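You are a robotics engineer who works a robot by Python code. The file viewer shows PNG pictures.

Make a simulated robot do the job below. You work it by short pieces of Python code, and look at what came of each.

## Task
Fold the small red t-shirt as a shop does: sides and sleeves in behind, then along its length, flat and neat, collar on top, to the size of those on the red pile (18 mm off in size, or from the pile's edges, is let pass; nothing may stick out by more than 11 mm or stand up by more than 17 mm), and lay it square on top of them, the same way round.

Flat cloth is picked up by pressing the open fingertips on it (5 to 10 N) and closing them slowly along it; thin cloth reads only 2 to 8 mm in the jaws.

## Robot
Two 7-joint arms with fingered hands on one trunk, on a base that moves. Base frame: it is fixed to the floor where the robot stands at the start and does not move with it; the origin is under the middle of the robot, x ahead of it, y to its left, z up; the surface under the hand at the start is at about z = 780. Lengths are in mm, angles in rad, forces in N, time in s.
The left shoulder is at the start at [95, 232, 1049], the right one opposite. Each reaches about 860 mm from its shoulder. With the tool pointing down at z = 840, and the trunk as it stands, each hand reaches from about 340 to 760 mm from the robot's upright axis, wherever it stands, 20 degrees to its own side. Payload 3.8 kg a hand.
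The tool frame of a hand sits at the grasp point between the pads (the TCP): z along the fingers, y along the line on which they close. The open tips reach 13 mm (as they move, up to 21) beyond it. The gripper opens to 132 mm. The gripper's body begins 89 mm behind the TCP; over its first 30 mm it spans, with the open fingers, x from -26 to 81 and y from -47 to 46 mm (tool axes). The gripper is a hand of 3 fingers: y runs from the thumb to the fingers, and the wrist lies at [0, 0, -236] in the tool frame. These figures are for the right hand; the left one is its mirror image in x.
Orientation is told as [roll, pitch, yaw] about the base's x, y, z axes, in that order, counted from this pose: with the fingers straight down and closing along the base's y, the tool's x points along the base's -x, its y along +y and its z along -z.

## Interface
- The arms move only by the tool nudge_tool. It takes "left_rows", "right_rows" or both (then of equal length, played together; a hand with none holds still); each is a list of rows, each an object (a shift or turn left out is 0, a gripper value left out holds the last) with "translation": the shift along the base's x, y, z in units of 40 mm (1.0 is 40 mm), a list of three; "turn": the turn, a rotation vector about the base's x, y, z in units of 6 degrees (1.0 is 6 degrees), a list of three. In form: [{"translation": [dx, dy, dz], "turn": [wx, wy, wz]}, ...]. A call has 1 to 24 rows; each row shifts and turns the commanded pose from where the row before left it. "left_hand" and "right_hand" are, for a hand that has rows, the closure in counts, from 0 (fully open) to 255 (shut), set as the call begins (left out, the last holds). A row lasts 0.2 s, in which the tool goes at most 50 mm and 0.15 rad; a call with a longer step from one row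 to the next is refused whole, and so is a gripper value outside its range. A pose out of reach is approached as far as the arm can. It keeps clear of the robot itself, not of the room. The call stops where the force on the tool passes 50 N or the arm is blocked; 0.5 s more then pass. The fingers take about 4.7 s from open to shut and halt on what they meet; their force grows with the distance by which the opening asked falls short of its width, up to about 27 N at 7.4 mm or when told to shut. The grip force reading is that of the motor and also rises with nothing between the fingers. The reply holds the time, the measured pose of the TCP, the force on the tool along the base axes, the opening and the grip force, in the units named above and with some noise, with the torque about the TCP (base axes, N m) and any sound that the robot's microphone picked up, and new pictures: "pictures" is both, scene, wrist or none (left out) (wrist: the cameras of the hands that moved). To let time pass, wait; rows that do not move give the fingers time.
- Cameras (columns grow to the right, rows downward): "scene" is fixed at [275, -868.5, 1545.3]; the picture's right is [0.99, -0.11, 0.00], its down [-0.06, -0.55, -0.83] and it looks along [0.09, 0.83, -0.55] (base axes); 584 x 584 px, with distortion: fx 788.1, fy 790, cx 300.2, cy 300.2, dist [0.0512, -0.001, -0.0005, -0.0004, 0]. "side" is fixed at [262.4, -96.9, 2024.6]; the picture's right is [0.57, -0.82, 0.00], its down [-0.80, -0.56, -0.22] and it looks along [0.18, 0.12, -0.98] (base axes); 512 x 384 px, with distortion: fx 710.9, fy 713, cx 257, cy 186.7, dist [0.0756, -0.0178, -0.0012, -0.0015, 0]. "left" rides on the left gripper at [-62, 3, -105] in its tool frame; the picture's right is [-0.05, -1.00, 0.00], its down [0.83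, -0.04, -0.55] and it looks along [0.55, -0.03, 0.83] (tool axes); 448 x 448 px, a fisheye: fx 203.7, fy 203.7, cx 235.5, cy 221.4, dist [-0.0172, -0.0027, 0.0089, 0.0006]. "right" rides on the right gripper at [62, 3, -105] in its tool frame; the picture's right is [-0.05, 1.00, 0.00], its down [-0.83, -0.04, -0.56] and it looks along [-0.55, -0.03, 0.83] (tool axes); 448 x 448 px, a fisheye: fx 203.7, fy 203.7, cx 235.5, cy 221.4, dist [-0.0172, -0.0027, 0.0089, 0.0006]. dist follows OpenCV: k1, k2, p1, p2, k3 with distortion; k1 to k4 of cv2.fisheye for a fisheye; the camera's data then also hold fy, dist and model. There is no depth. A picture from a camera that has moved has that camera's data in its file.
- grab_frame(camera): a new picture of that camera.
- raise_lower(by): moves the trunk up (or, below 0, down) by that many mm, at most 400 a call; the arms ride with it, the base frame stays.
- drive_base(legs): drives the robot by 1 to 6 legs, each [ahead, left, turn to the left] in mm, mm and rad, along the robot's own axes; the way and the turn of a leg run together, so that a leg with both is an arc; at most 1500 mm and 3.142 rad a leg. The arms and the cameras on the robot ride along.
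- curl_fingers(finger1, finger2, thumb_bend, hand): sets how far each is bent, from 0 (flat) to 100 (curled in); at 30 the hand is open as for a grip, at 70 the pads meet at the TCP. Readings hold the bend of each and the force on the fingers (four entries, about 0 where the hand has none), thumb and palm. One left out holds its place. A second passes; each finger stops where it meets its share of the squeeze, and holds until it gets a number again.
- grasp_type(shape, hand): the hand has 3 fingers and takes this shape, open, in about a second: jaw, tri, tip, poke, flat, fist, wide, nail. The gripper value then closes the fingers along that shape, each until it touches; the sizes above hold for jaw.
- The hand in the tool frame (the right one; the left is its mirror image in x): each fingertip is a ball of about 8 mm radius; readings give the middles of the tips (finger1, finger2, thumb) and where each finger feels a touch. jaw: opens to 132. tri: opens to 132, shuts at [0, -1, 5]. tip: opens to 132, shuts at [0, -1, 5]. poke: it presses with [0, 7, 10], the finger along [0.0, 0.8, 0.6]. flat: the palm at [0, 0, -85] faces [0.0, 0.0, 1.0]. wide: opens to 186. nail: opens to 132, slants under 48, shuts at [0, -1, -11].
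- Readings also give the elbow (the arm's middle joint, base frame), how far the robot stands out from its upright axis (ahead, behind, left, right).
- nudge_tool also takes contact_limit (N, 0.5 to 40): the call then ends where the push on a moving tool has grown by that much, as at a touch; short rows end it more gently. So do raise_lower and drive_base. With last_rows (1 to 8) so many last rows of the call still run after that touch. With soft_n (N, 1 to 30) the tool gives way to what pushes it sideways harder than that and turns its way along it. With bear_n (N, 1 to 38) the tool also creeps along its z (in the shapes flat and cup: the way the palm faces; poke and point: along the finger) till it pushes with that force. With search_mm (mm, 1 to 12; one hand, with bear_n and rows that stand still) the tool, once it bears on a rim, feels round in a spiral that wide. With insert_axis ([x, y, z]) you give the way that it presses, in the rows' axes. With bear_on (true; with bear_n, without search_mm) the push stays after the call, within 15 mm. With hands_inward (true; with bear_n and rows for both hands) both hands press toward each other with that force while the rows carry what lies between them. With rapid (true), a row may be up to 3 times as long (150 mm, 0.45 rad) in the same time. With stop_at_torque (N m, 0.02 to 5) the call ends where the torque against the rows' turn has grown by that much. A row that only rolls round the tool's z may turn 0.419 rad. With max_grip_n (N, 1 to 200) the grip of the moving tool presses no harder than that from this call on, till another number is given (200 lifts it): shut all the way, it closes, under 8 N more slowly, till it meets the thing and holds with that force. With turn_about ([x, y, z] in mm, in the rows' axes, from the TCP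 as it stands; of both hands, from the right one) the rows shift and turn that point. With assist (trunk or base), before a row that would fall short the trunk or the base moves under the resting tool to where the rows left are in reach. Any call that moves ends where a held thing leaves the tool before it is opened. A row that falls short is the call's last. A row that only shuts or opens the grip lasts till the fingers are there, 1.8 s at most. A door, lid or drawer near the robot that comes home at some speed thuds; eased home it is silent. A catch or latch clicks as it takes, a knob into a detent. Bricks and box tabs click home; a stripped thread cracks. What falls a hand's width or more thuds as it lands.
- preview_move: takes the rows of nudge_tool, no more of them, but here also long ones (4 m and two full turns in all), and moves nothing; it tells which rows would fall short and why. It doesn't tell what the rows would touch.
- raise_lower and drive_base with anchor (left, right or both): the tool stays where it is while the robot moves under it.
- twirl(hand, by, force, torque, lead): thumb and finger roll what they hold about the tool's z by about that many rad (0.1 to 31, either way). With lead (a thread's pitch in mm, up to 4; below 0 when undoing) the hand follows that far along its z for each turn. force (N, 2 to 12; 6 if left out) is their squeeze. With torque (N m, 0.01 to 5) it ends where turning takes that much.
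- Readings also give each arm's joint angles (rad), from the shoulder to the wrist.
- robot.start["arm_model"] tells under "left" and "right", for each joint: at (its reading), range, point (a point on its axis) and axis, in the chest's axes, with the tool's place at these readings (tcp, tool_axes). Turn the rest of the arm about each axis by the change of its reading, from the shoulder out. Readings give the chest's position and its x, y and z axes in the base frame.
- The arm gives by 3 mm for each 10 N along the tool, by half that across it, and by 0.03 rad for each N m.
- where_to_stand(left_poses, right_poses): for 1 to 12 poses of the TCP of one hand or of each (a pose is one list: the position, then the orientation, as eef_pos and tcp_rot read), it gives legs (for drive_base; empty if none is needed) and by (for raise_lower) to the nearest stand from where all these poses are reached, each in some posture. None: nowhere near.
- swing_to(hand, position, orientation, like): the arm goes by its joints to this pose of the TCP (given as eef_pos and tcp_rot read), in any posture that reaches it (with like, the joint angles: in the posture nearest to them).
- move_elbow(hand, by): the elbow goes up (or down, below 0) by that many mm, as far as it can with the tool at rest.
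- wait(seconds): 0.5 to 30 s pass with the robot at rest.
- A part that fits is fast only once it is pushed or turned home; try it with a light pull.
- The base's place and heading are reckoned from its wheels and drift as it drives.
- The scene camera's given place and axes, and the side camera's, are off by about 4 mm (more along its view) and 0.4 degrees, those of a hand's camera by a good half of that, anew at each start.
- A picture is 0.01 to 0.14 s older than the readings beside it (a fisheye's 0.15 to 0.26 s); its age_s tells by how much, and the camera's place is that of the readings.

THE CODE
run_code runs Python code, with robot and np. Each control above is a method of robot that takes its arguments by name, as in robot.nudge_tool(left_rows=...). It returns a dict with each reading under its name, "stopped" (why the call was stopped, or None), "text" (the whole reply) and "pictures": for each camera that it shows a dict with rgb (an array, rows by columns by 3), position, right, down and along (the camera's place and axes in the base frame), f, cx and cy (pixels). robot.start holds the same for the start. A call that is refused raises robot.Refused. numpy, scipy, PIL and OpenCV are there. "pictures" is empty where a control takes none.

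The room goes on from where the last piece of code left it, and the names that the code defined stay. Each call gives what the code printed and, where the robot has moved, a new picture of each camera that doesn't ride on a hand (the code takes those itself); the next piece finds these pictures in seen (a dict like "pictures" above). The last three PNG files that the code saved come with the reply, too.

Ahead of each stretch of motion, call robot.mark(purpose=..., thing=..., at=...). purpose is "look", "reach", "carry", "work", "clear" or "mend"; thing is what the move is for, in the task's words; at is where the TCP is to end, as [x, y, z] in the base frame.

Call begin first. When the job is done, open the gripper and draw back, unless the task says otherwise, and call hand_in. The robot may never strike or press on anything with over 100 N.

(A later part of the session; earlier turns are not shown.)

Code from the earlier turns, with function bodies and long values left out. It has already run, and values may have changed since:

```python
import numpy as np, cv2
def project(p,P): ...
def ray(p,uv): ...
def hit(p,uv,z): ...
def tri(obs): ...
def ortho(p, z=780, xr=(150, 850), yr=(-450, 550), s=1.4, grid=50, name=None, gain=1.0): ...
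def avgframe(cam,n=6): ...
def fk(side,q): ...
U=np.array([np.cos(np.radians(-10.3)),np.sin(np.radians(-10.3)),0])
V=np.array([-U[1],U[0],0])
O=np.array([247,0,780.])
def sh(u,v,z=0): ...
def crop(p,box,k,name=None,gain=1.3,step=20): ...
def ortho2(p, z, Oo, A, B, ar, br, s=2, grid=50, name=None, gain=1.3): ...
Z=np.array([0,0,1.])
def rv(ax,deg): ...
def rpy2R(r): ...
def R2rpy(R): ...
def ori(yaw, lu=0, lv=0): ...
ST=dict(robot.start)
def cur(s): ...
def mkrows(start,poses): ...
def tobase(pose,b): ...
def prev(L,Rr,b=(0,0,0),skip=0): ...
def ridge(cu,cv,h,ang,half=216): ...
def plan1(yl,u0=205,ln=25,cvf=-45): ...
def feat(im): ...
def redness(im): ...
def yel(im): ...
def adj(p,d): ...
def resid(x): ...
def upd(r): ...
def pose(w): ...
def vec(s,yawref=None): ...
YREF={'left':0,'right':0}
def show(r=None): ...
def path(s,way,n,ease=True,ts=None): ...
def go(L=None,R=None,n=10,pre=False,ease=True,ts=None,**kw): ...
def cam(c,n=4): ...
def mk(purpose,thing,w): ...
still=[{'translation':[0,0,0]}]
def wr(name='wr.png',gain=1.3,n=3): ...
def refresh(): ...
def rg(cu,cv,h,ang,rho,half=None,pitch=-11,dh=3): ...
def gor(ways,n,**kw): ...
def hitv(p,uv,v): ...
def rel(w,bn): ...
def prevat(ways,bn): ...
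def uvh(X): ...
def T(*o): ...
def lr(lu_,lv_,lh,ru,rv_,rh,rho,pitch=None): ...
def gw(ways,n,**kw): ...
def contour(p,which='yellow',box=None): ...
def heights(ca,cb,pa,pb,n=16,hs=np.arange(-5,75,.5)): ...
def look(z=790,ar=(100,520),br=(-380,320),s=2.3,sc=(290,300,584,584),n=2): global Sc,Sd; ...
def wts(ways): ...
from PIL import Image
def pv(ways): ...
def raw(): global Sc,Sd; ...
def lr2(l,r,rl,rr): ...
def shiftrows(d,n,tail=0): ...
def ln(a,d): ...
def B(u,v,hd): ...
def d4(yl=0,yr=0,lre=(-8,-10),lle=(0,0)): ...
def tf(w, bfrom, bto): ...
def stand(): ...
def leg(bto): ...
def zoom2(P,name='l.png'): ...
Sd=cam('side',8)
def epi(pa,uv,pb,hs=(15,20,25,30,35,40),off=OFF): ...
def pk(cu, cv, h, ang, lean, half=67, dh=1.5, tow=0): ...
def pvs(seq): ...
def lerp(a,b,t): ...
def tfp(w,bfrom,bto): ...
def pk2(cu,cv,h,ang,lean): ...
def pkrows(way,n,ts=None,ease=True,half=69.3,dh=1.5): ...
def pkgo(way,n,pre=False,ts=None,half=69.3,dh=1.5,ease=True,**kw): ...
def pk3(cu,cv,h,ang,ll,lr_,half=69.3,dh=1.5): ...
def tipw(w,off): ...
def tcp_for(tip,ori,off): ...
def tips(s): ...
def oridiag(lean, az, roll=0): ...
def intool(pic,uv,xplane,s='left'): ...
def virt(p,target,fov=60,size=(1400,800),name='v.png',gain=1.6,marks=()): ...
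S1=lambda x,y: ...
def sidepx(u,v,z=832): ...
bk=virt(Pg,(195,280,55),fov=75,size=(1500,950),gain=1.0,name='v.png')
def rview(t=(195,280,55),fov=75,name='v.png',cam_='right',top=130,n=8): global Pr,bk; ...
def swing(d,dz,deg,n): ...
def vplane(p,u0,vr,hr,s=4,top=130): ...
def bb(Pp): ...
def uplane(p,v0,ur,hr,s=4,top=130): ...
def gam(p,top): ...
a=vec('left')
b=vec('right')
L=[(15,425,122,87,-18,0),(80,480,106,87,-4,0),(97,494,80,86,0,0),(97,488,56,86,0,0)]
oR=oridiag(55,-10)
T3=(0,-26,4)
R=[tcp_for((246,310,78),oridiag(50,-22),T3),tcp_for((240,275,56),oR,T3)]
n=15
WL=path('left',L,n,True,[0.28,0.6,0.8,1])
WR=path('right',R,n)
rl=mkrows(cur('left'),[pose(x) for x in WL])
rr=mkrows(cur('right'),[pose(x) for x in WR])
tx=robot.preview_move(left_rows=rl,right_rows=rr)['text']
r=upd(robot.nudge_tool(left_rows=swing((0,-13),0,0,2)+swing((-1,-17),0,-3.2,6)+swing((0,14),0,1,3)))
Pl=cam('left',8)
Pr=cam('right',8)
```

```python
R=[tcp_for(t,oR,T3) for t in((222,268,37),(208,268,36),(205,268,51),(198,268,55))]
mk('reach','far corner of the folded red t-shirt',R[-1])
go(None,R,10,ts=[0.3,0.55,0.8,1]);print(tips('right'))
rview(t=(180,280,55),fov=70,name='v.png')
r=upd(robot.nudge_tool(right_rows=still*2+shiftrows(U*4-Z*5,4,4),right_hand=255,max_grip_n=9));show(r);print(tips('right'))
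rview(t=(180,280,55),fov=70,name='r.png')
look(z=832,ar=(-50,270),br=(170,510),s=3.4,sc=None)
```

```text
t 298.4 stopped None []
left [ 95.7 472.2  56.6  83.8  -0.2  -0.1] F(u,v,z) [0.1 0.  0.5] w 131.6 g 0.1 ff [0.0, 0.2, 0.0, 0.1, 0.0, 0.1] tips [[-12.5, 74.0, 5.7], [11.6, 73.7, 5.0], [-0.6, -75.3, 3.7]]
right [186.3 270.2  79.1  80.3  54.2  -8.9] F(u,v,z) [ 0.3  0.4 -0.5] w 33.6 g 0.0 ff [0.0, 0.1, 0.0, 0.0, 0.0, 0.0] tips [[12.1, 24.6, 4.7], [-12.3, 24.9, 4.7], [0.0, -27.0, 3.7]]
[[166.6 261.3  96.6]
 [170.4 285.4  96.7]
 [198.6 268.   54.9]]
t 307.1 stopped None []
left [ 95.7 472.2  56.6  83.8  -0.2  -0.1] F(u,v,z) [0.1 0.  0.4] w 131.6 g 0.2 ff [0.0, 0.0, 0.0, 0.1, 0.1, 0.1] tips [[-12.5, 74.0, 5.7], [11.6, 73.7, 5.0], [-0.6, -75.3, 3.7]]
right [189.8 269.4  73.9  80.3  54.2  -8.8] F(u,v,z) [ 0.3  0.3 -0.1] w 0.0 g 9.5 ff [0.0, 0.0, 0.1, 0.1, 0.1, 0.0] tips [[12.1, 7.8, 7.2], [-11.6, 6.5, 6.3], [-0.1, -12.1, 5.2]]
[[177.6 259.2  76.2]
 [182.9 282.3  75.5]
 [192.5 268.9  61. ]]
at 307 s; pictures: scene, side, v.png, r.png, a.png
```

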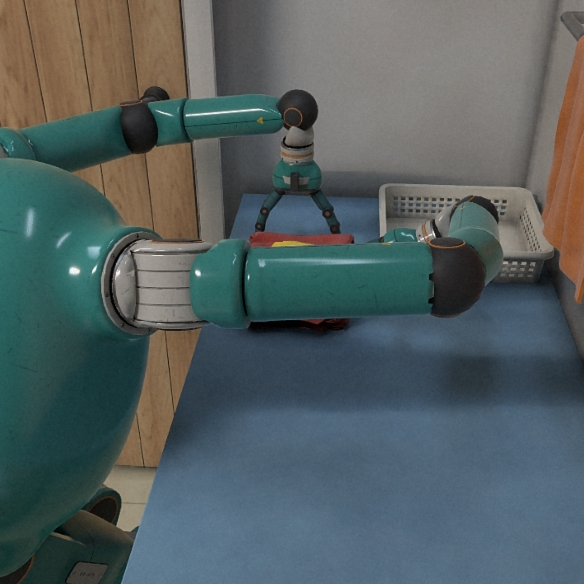

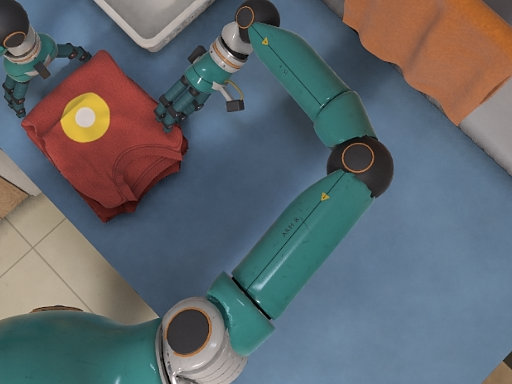

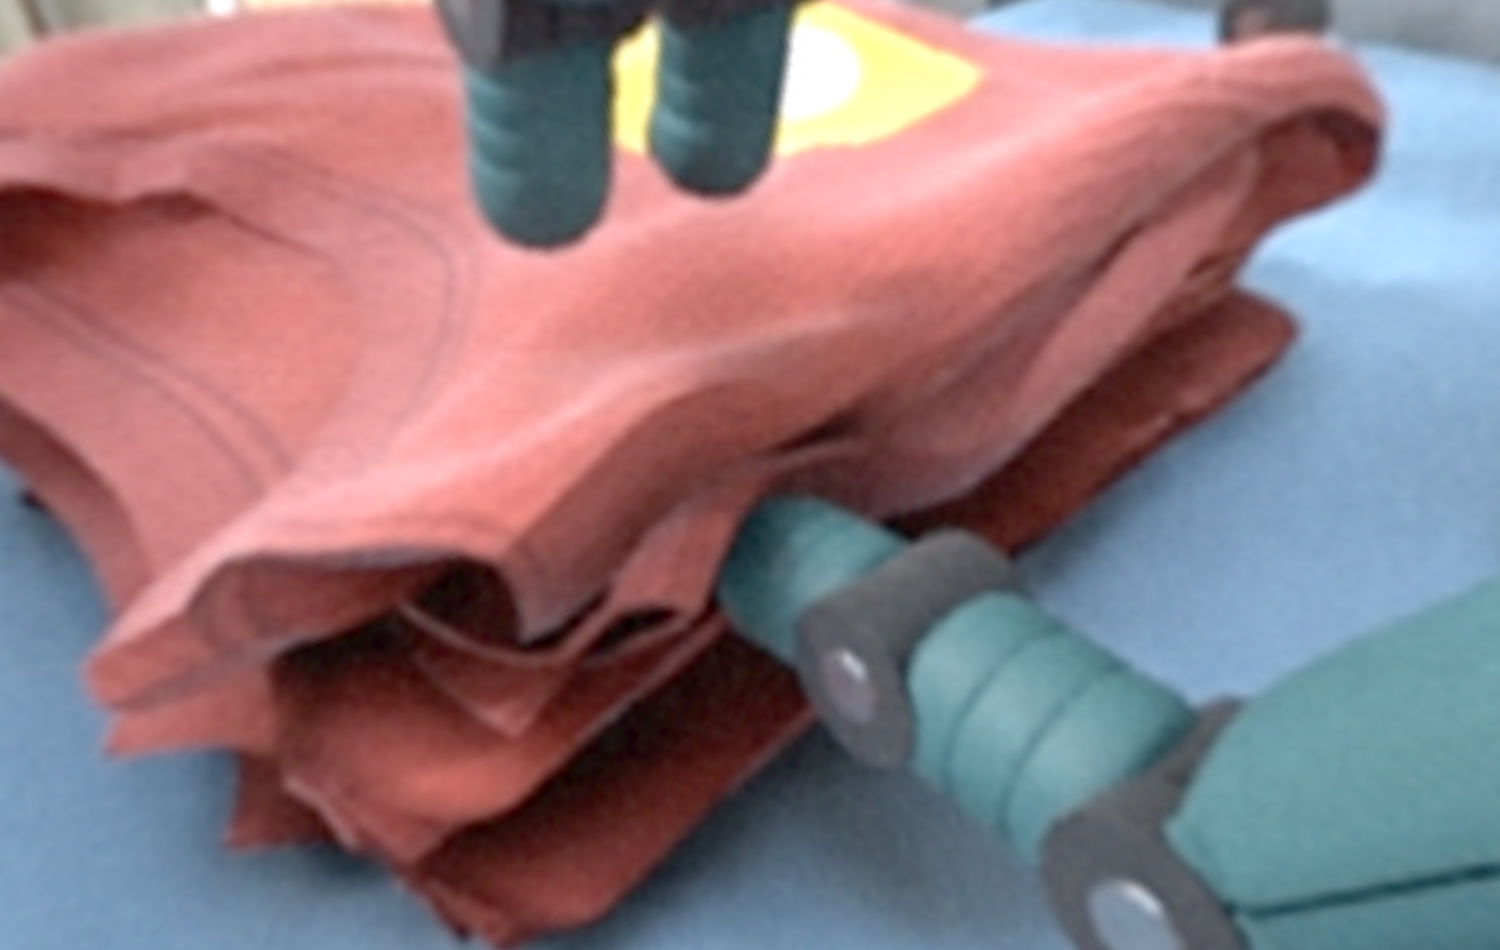

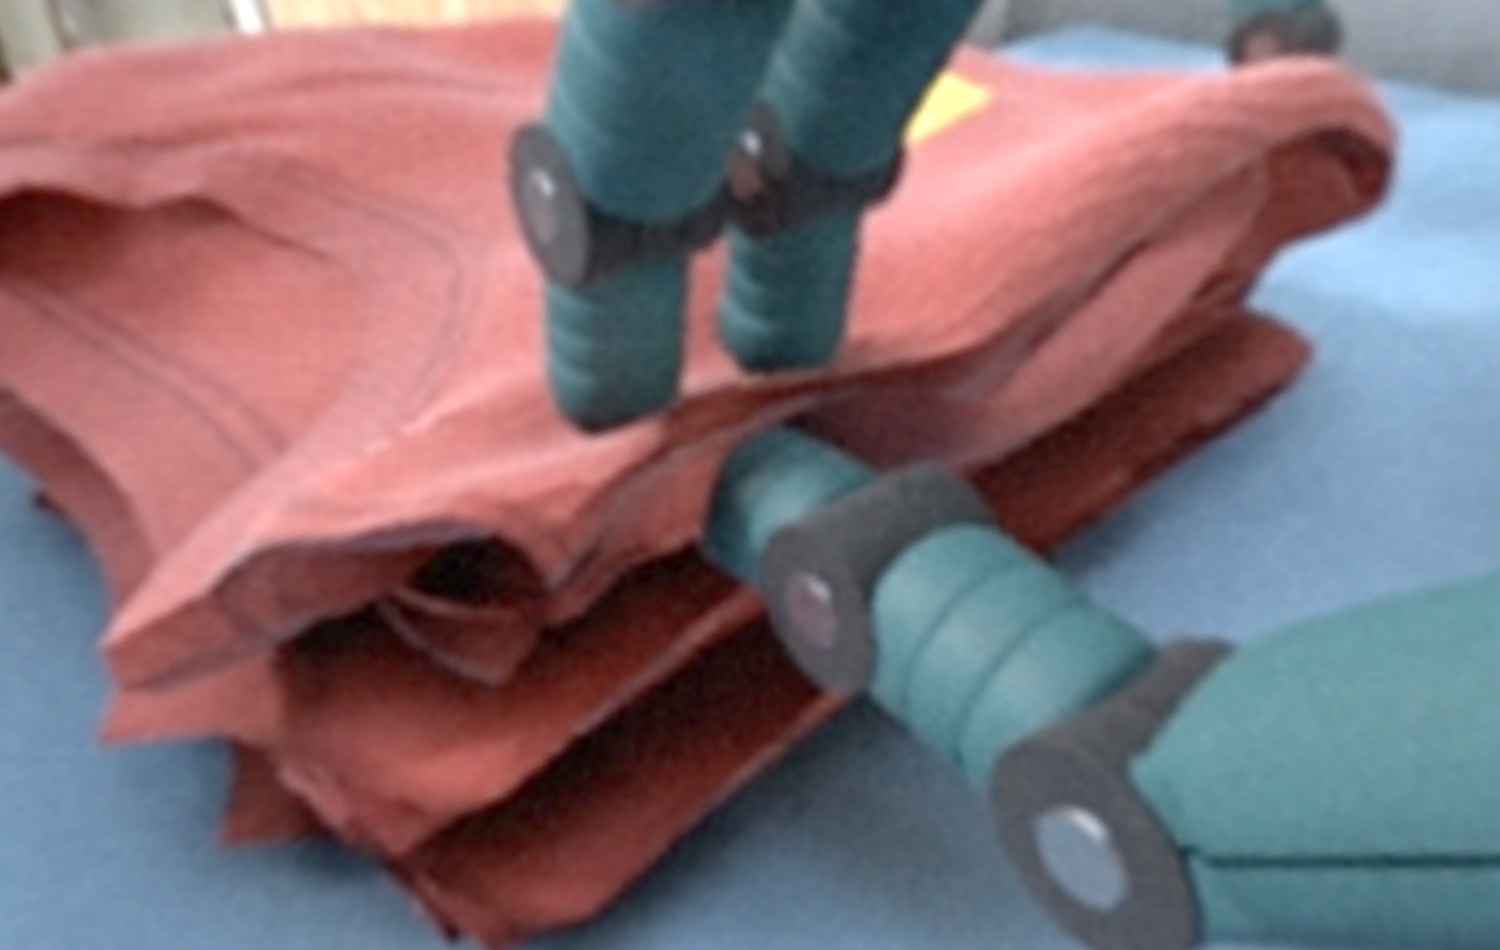

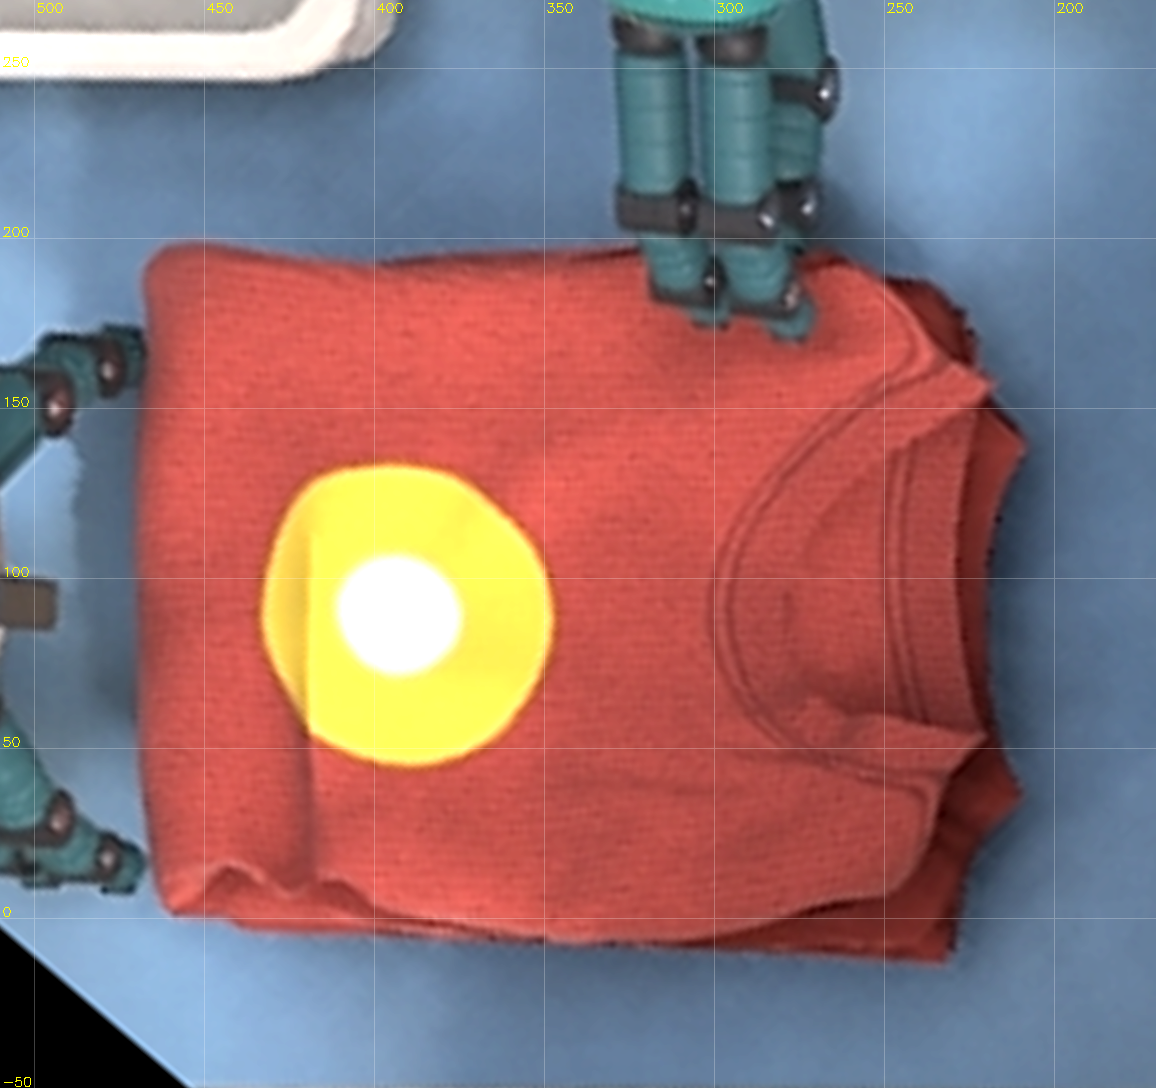

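```python
Pr_f=Pr;c0=uvh(hit(Pr_f,bk((505,680)),780+45));print(c0.round(1))
mk('work','folded red t-shirt, slid square on the pile',(180,256,73))
r=upd(robot.nudge_tool(left_rows=swing((0,-10),0,-1.2,3)+swing((0,-9),0,-1.5,6),right_rows=still*3+swing((-9,-12),-2,-2,6)));show(r)
print(tips('left'),tips('right'))
rview(t=(180,280,55),fov=70,name='r.png');Pr_g=Pr
look(z=832,ar=(-50,270),br=(170,510),s=3.4,sc=None)
```

```text
[179.  239.6  45. ]
t 309.3 stopped None []
left [ 95.7 453.7  56.8  81.   -0.3  -0.1] F(u,v,z) [0.  0.9 0.8] w 131.6 g 0.1 ff [0.0, 0.0, 0.0, 0.1, 0.1, 0.0] tips [[-12.5, 74.0, 5.7], [11.6, 73.7, 5.0], [-0.6, -75.3, 3.7]]
right [181.6 258.1  71.9  78.2  53.8 -10.9] F(u,v,z) [ 0.4  0.7 -0.1] w 0.0 g 9.4 ff [0.0, 0.0, 0.1, 0.1, 0.0, 0.1] tips [[12.1, 7.8, 7.2], [-11.6, 6.5, 6.3], [-0.1, -12.1, 5.2]]
[[ 24.6 477.7  50.8]
 [ 21.1 453.8  51.4]
 [170.2 442.5  53.5]] [[169.  248.4  74.2]
 [175.2 271.3  73.5]
 [184.2 257.6  59. ]]
at 310 s; pictures: scene, side, r.png, a.png
```

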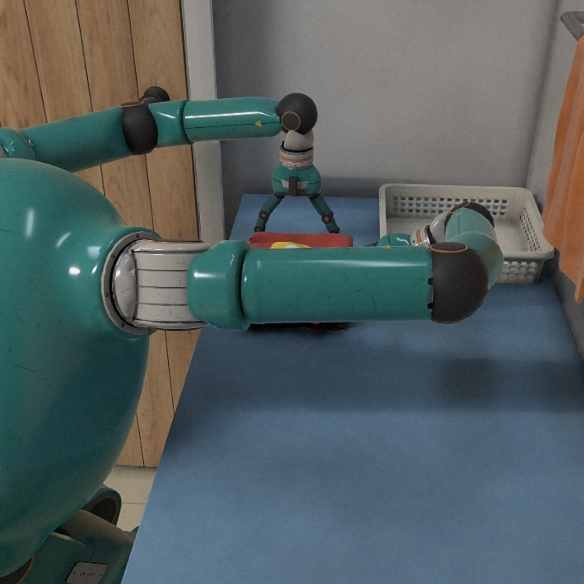

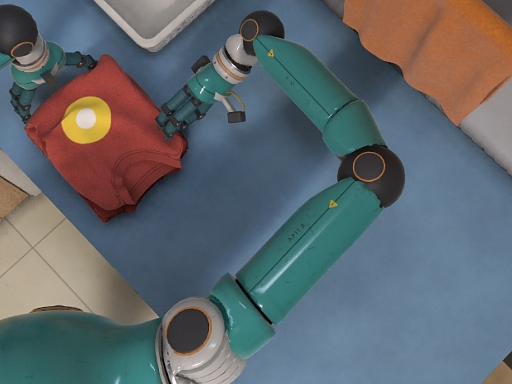

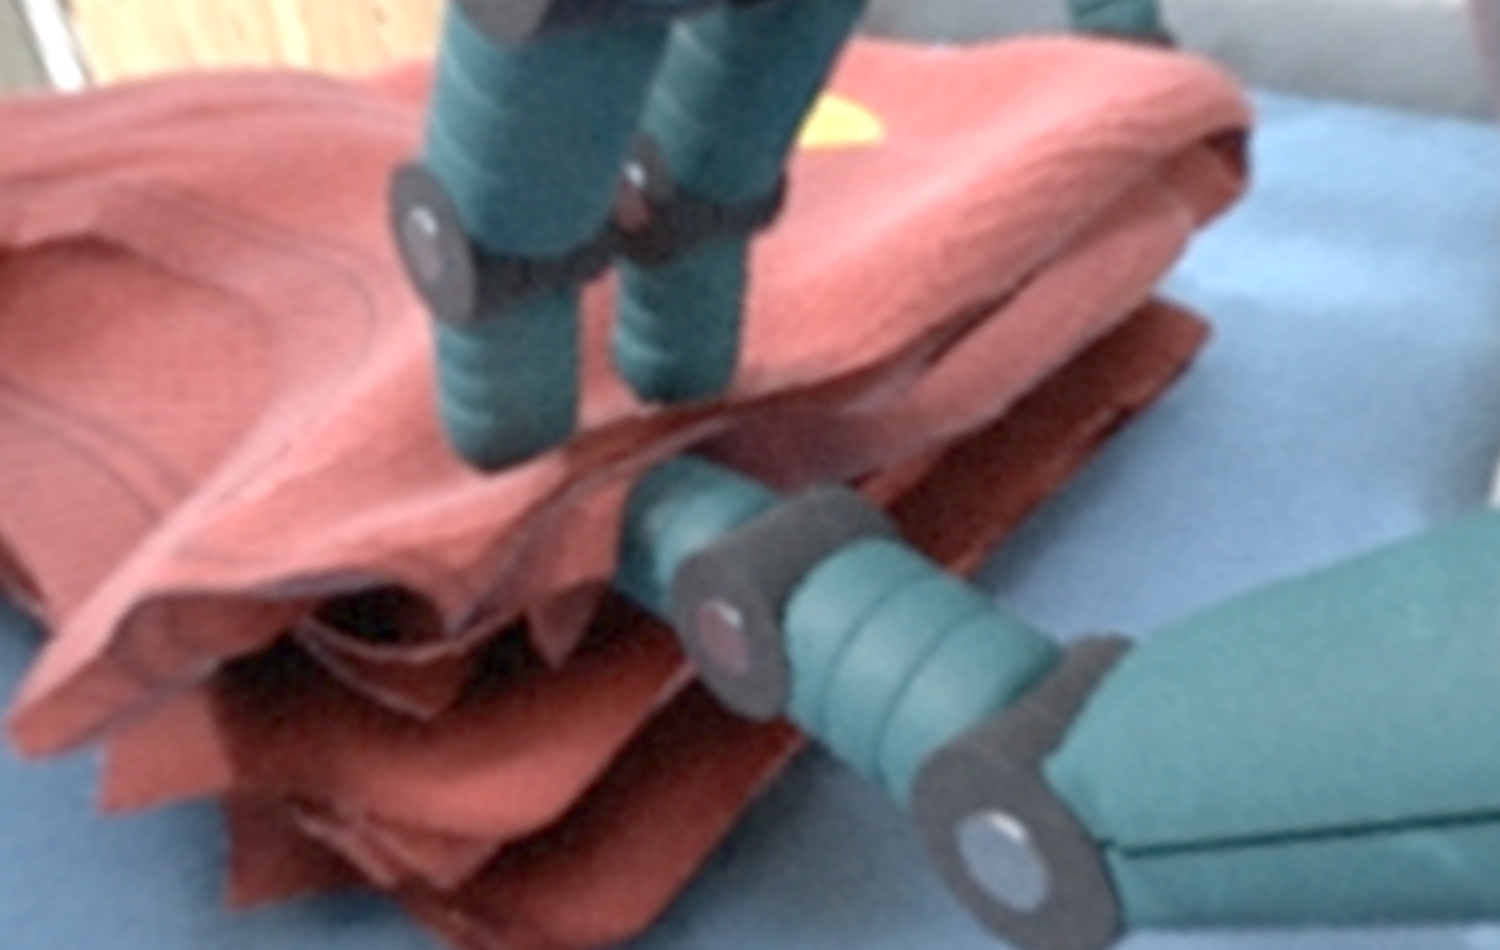

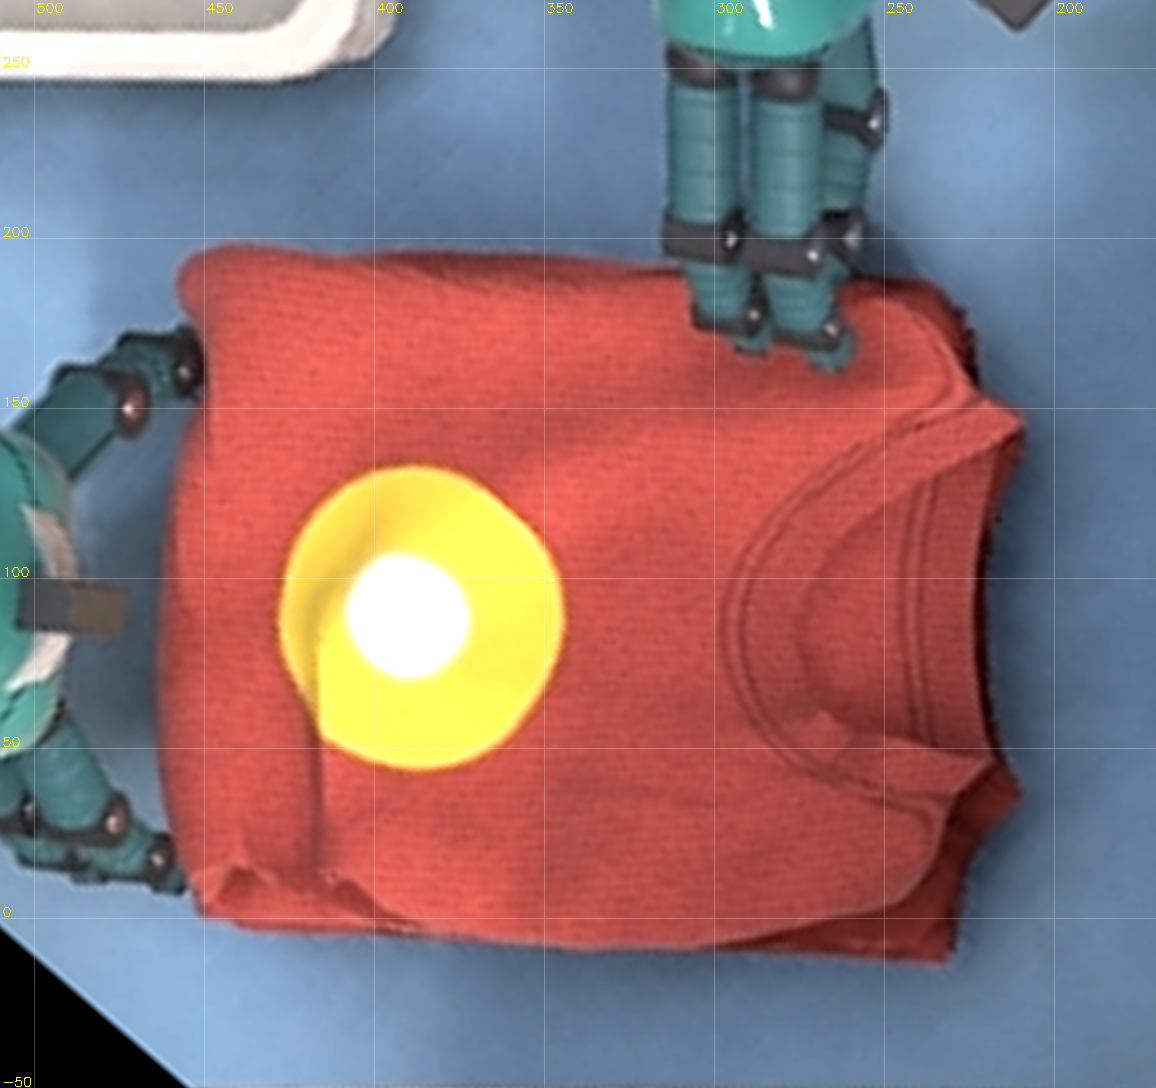

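```python
print(uvh(hit(Pr_g,bk((428,715)),780+45)).round(1))
refresh();b=vec('right')
R=[tuple(b+np.array([0,0,-2,0,0,0])),tuple(b+np.array([14,-1,-4,0,0,0])),tuple(b+np.array([44,6,-2,0,2,0])),tuple(b+np.array([62,14,2,0,4,0]))]
L=[(96,468,60,82,0,0),(95,472,105,83,0,0),(55,390,125,86,-4,0),(14,275,108,87,-6,0)]
n=20
WL=path('left',L,n,True,[0.14,0.36,0.68,1]);WR=path('right',R,n,True,[0.2,0.45,0.75,1])
rl=mkrows(cur('left'),[pose(x) for x in WL]);rr=mkrows(cur('right'),[pose(x) for x in WR])
tx=robot.preview_move(left_rows=rl,right_rows=rr)['text'];print(tx[:100]);assert tx.startswith('every')
mk('clear','folded red t-shirt',L[1])
r=upd(robot.nudge_tool(left_rows=rl[:4],right_rows=rr[:4],right_hand=195))
mk('reach','near side of the folded red t-shirt',L[-1])
r=upd(robot.nudge_tool(left_rows=rl[4:],right_rows=rr[4:],left_hand=240));show(r)
print(tips('left'),tips('right'),uvh(np.array(ST['left_elbow'])).round())
Pl=cam('left',8);Pr=cam('right',10);print(uvh(np.array(Pr['position'])).round(),uvh(np.array(Pl['position'])).round())
virt(gam(Pr,130),(130,310,55),fov=80,size=(1500,850),gain=1,name='r.png')
virt(gam(Pl,200),(70,330,55),fov=110,size=(1400,1000),gain=1,name='l.png')
look(z=832,ar=(-50,270),br=(170,510),s=3.4,sc=None)
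```

```text
[170.6 230.2  45. ]
every row is in reach
left fingertips at the last pose, as now bent (base frame): [[241.0, 297.0, 87
t 314.8 stopped None []
left [ 13.6 275.2 107.9  87.   -5.9  -0.1] F(u,v,z) [-0.1  0.3  0.4] w 9.1 g 0.0 ff [0.1, 0.0, 0.0, 0.0, 0.0, 0.1] tips [[-11.9, 11.6, 5.6], [11.5, 11.7, 5.1], [0.0, -12.6, 4.1]]
right [243.8 271.4  73.9  78.3  57.8 -10.7] F(u,v,z) [ 0.3  0.1 -0.4] w 31.1 g 0.1 ff [0.1, 0.0, 0.0, 0.0, 0.0, 0.1] tips [[11.7, 24.1, 5.0], [-12.6, 23.6, 4.9], [0.1, -24.9, 3.3]]
[[  3.3 287.7 101.2]
 [  1.9 264.3 101.5]
 [ 26.6 274.5 105.1]] [[225.1 263.5  92.1]
 [230.2 287.2  91.3]
 [253.6 268.9  50.9]] [-202.  500.  292.]
[319. 195. 132.] [  4. 337. 211.]
at 315 s; pictures: scene, side, r.png, l.png, a.png
```

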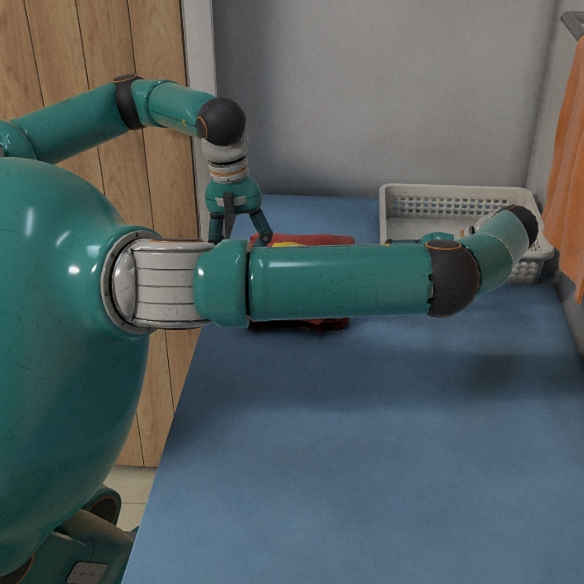

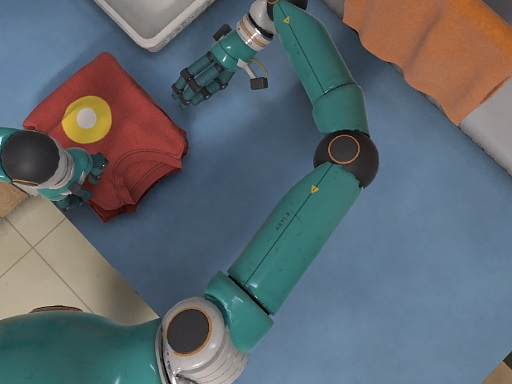

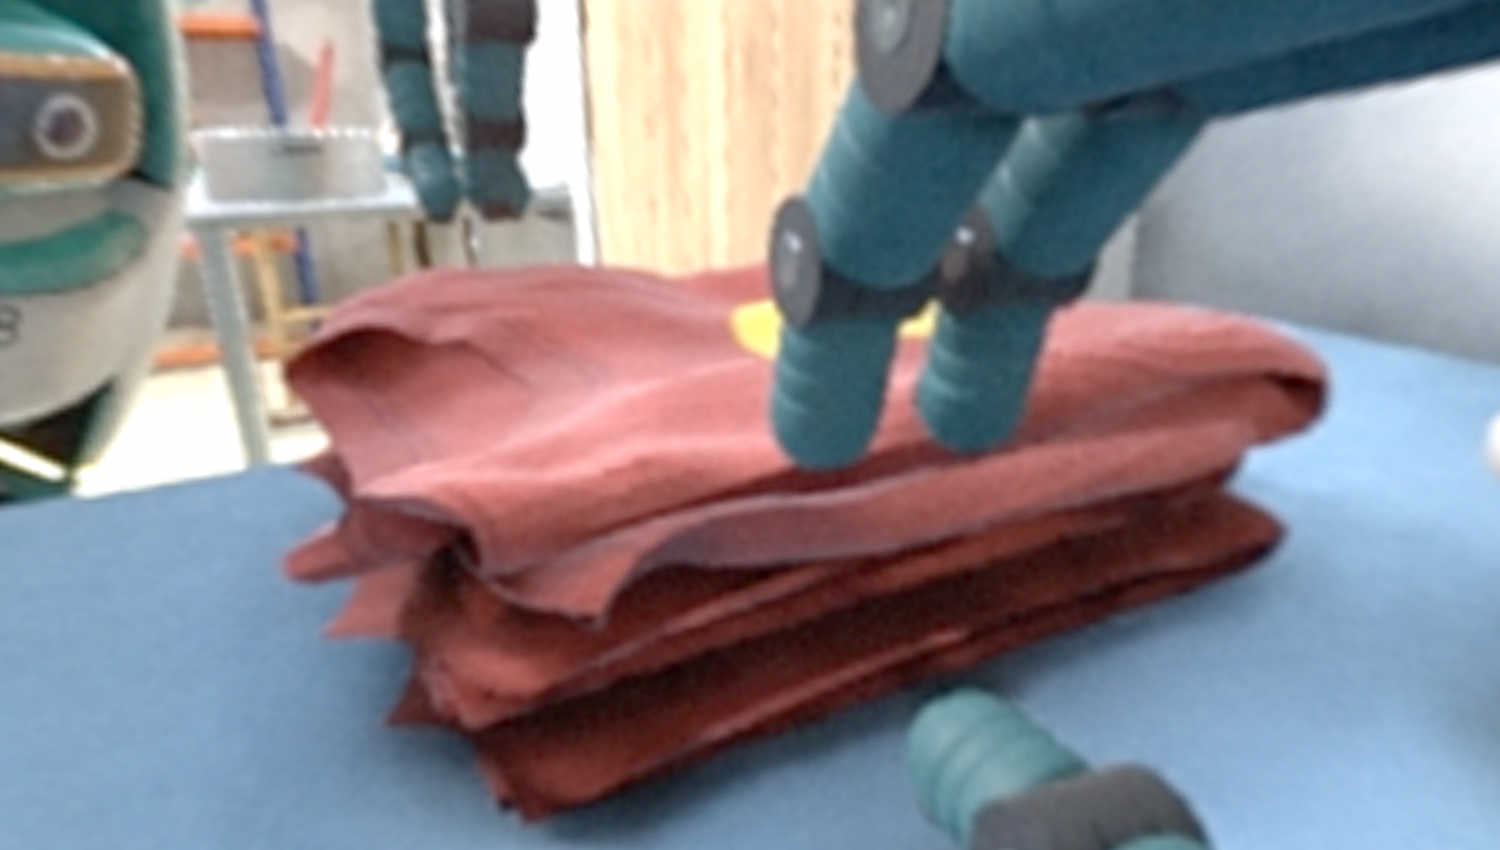

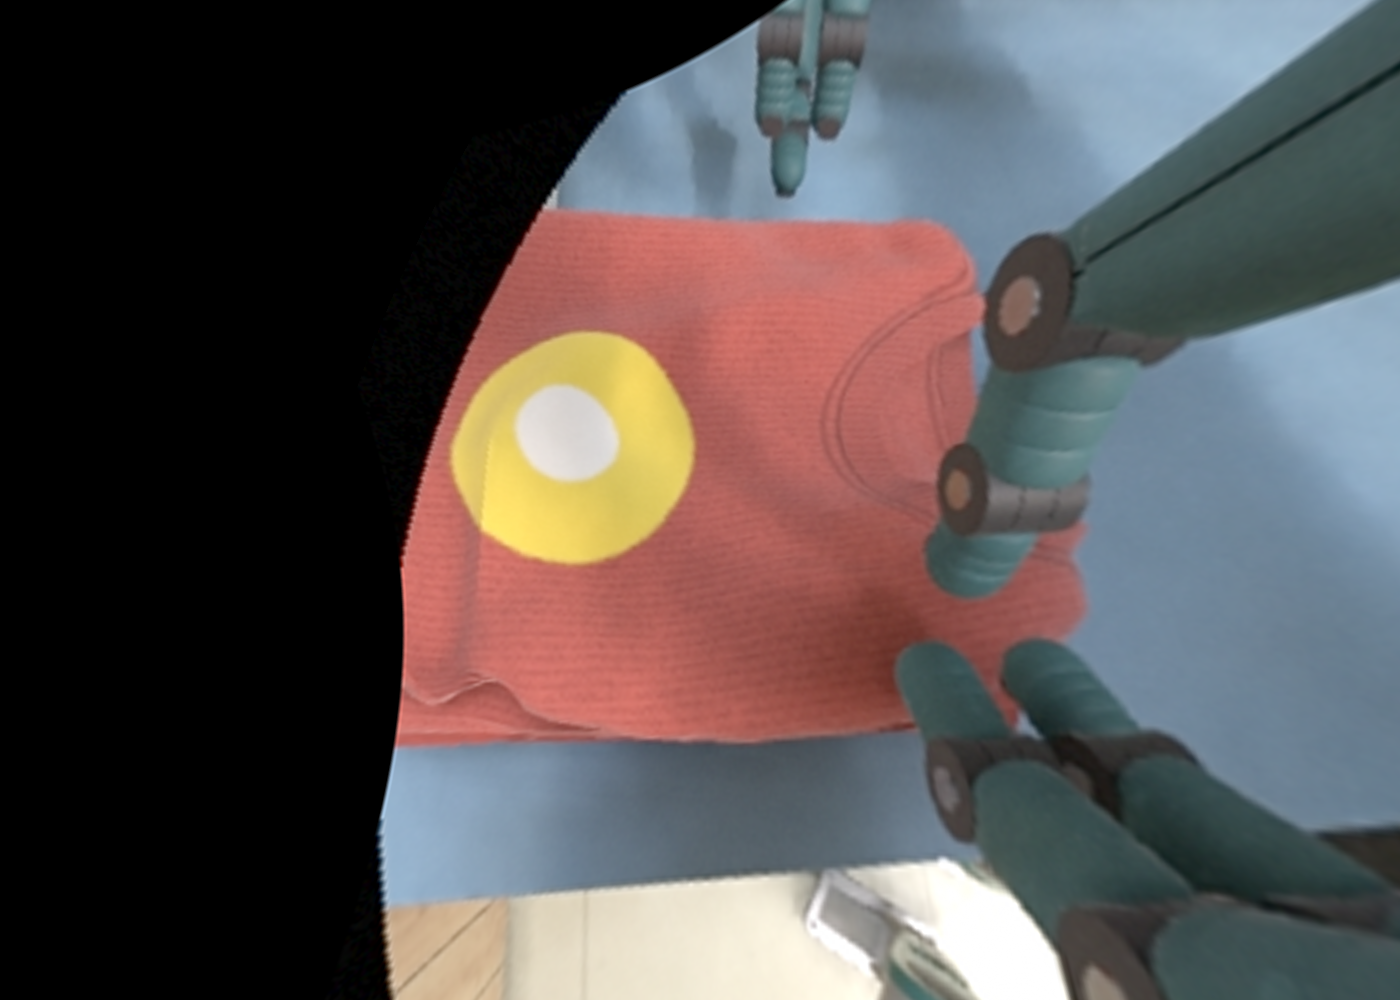

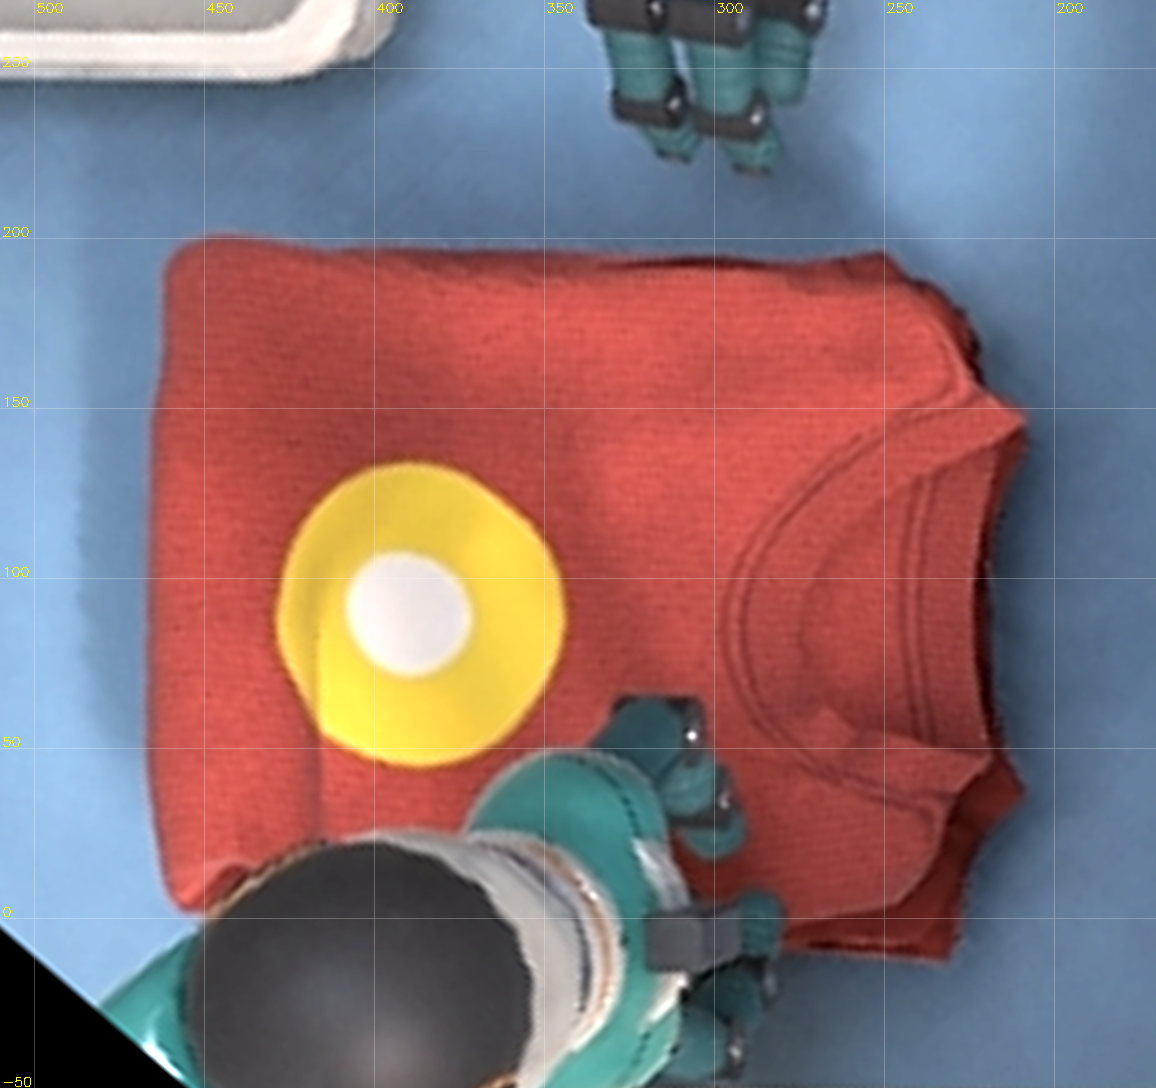

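```python
def vpl(p,u0,vr=(190,480),hr=(20,110),s=4.8,top=130):
    im=vplane(p,u0,vr,hr,s=s,top=top)
    for h in(70,90): c=int((hr[1]-h)*s);im[c,::4]=(255,255,255)
    return im
Pr_h=Pr;Pl_h=Pl
Image.fromarray(np.vstack([vpl(Pr,25),vpl(Pr,180),vpl(Pl,180,top=200)])).save('l.png')
# logo centre and collar heights
def cen(p,z,ur=(50,130),vr=(340,440)):
    im=ortho2(p,z,O,U,V,ur,vr,s=3,grid=0,gain=1).astype(float);m=(im[...,2]>0.72*im[...,0])&(im[...,0]>0.75*im[...,0].max())
    y,x=np.nonzero(m);return np.array([ur[1]-y.mean()/3,vr[1]-x.mean()/3]),m.sum()
for z in(836,840,844,848): print(z,cen(Pl,z),cen(Sd,z))
```

```text
836 (array([ 99.55872251, 377.59306838]), np.int64(7473)) (array([ 88.40519195, 392.31138732]), np.int64(5149))
840 (array([ 97.10300469, 376.55075117]), np.int64(7100)) (array([ 88.20296354, 390.69318256]), np.int64(5129))
844 (array([ 94.60114891, 375.49096221]), np.int64(6731)) (array([ 88.03292667, 389.06985439]), np.int64(5082))
848 (array([ 92.14767734, 374.45114041]), np.int64(6372)) (array([ 87.82999802, 387.42077802]), np.int64(5047))
at 315 s; pictures: l.png
```

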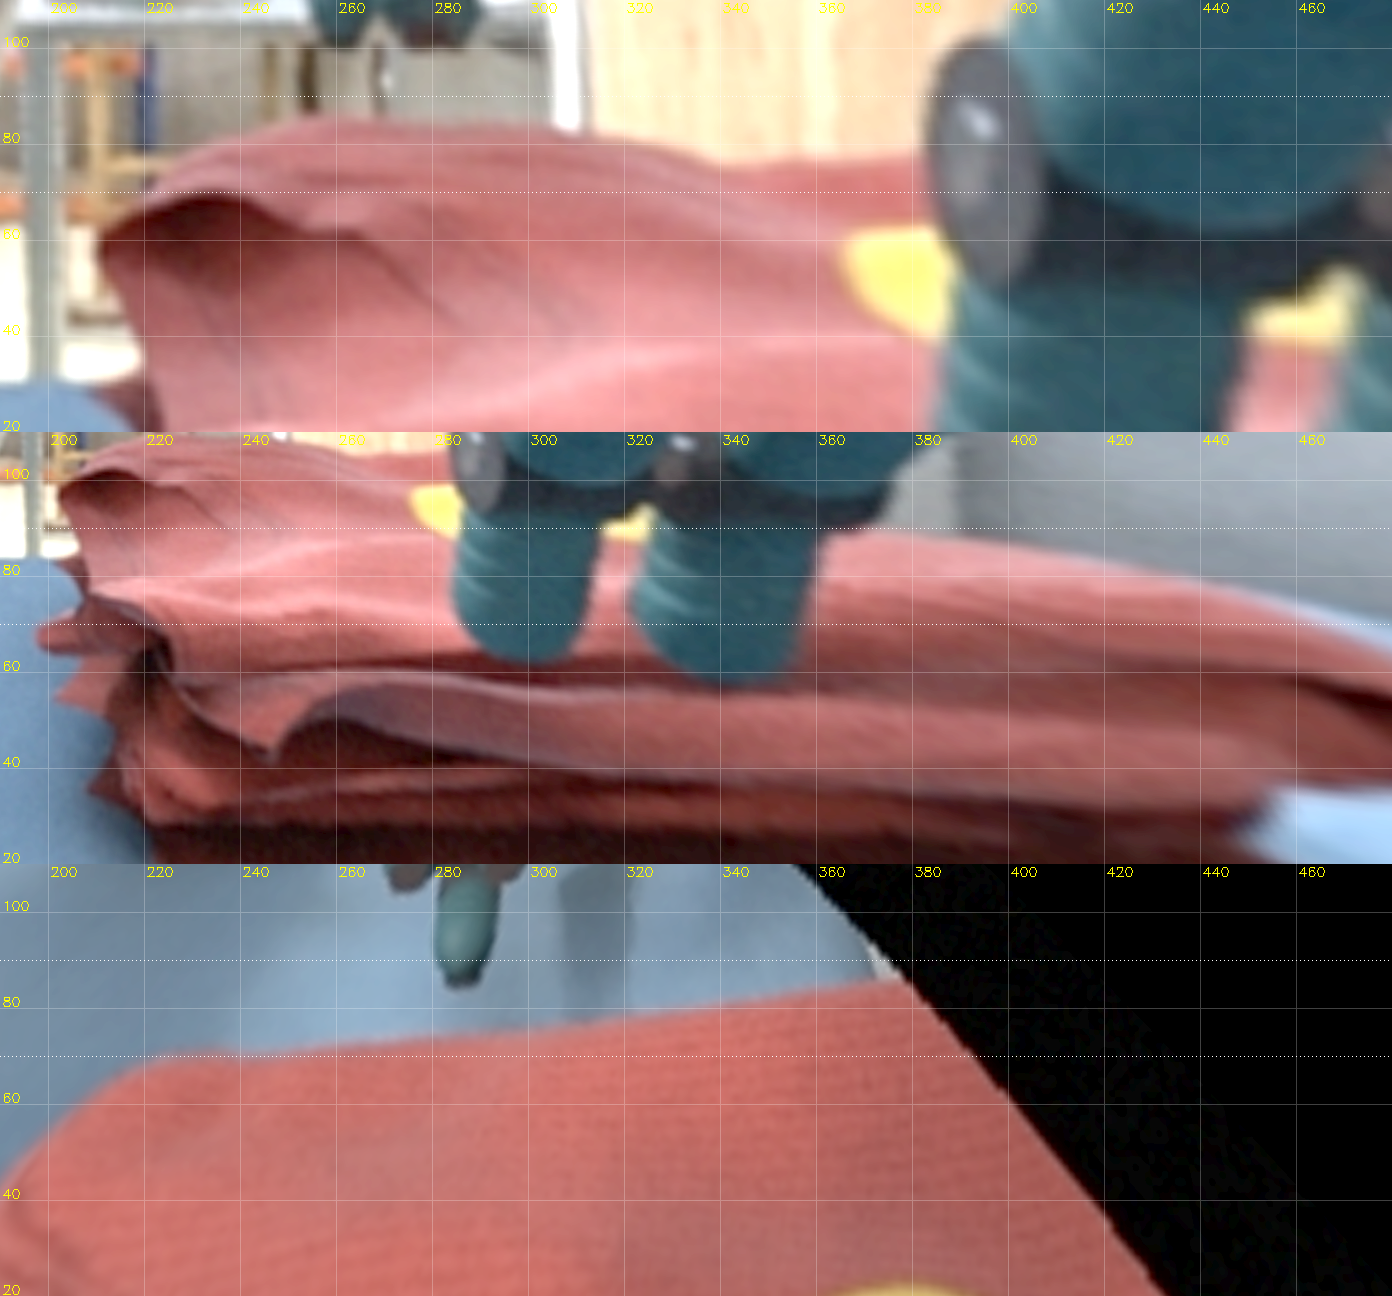

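```python
mk('work','near side of the folded red t-shirt, pressed flat',(17,268,66))
go([(16,270,88,87,-2,0),(17,268,70,87,0,0)],None,5,ease=False)
r=upd(robot.nudge_tool(left_rows=still*6,bear_n=8));show(r);print(tips('left'))
Pr=cam('right',6);im1=vpl(Pr,25);Pl=cam('left',4)
virt(gam(Pl,200),(20,290,55),fov=100,size=(1200,800),gain=1,name='l.png')
go([(17,270,92,87,0,0),(16,300,108,87,0,0)],None,5)
Pr=cam('right',6);Image.fromarray(np.vstack([vpl(Pr_h,25),im1,vpl(Pr,25)])).save('r.png')
```

```text
t 316.2 stopped None []
left [ 16.5 268.6  69.7  87.   -0.1   0.1] F(u,v,z) [-0.1  0.2  1.4] w 9.1 g 0.1 ff [0.0, 0.0, 0.0, 0.1, 0.0, 0.0] tips [[-11.9, 11.6, 5.6], [11.5, 11.7, 5.1], [0.0, -12.6, 4.1]]
right [243.6 271.4  74.   78.3  57.8 -10.7] F(u,v,z) [ 0.   0.  -0.3] w 31.1 g 0.0 ff [0.0, 0.0, 0.0, 0.0, 0.0, 0.0] tips [[11.7, 24.1, 5.0], [-12.6, 23.6, 4.9], [0.1, -24.9, 3.3]]
t 318.2 stopped None []
left [ 17.4 268.3  65.4  87.1  -0.1   0.1] F(u,v,z) [0.4 0.8 6.2] w 8.8 g 0.0 ff [0.0, 0.0, 0.0, 0.0, 0.1, 0.1] tips [[-11.9, 11.6, 5.6], [12.3, 11.9, 6.0], [-0.2, -11.7, 3.2]]
right [243.5 271.4  73.9  78.3  57.8 -10.7] F(u,v,z) [-0.   0.2 -0.2] w 31.1 g 0.1 ff [0.0, 0.1, 0.1, 0.1, 0.0, 0.0] tips [[11.7, 24.1, 5.0], [-12.6, 23.6, 4.9], [0.1, -24.9, 3.3]]
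[[  6.4 280.8  59.8]
 [  4.9 256.6  59.4]
 [ 29.1 267.9  62.2]]
t 319.6 stopped None []
left [ 15.  299.8 106.1  87.1   0.3   0.3] F(u,v,z) [-0.1 -0.1  0.3] w 8.4 g 0.1 ff [0.0, 0.0, 0.0, 0.0, 0.0, 0.1] tips [[-11.9, 11.6, 5.6], [12.3, 12.8, 5.1], [0.2, -13.2, 3.5]]
right [243.7 271.4  73.9  78.3  57.8 -10.7] F(u,v,z) [-0.   0.1 -0.3] w 31.1 g 0.1 ff [0.0, 0.0, 0.0, 0.0, 0.1, 0.0] tips [[11.7, 24.1, 5.0], [-12.6, 23.6, 4.9], [0.1, -24.9, 3.3]]
at 320 s; pictures: scene, side, l.png, r.png
```

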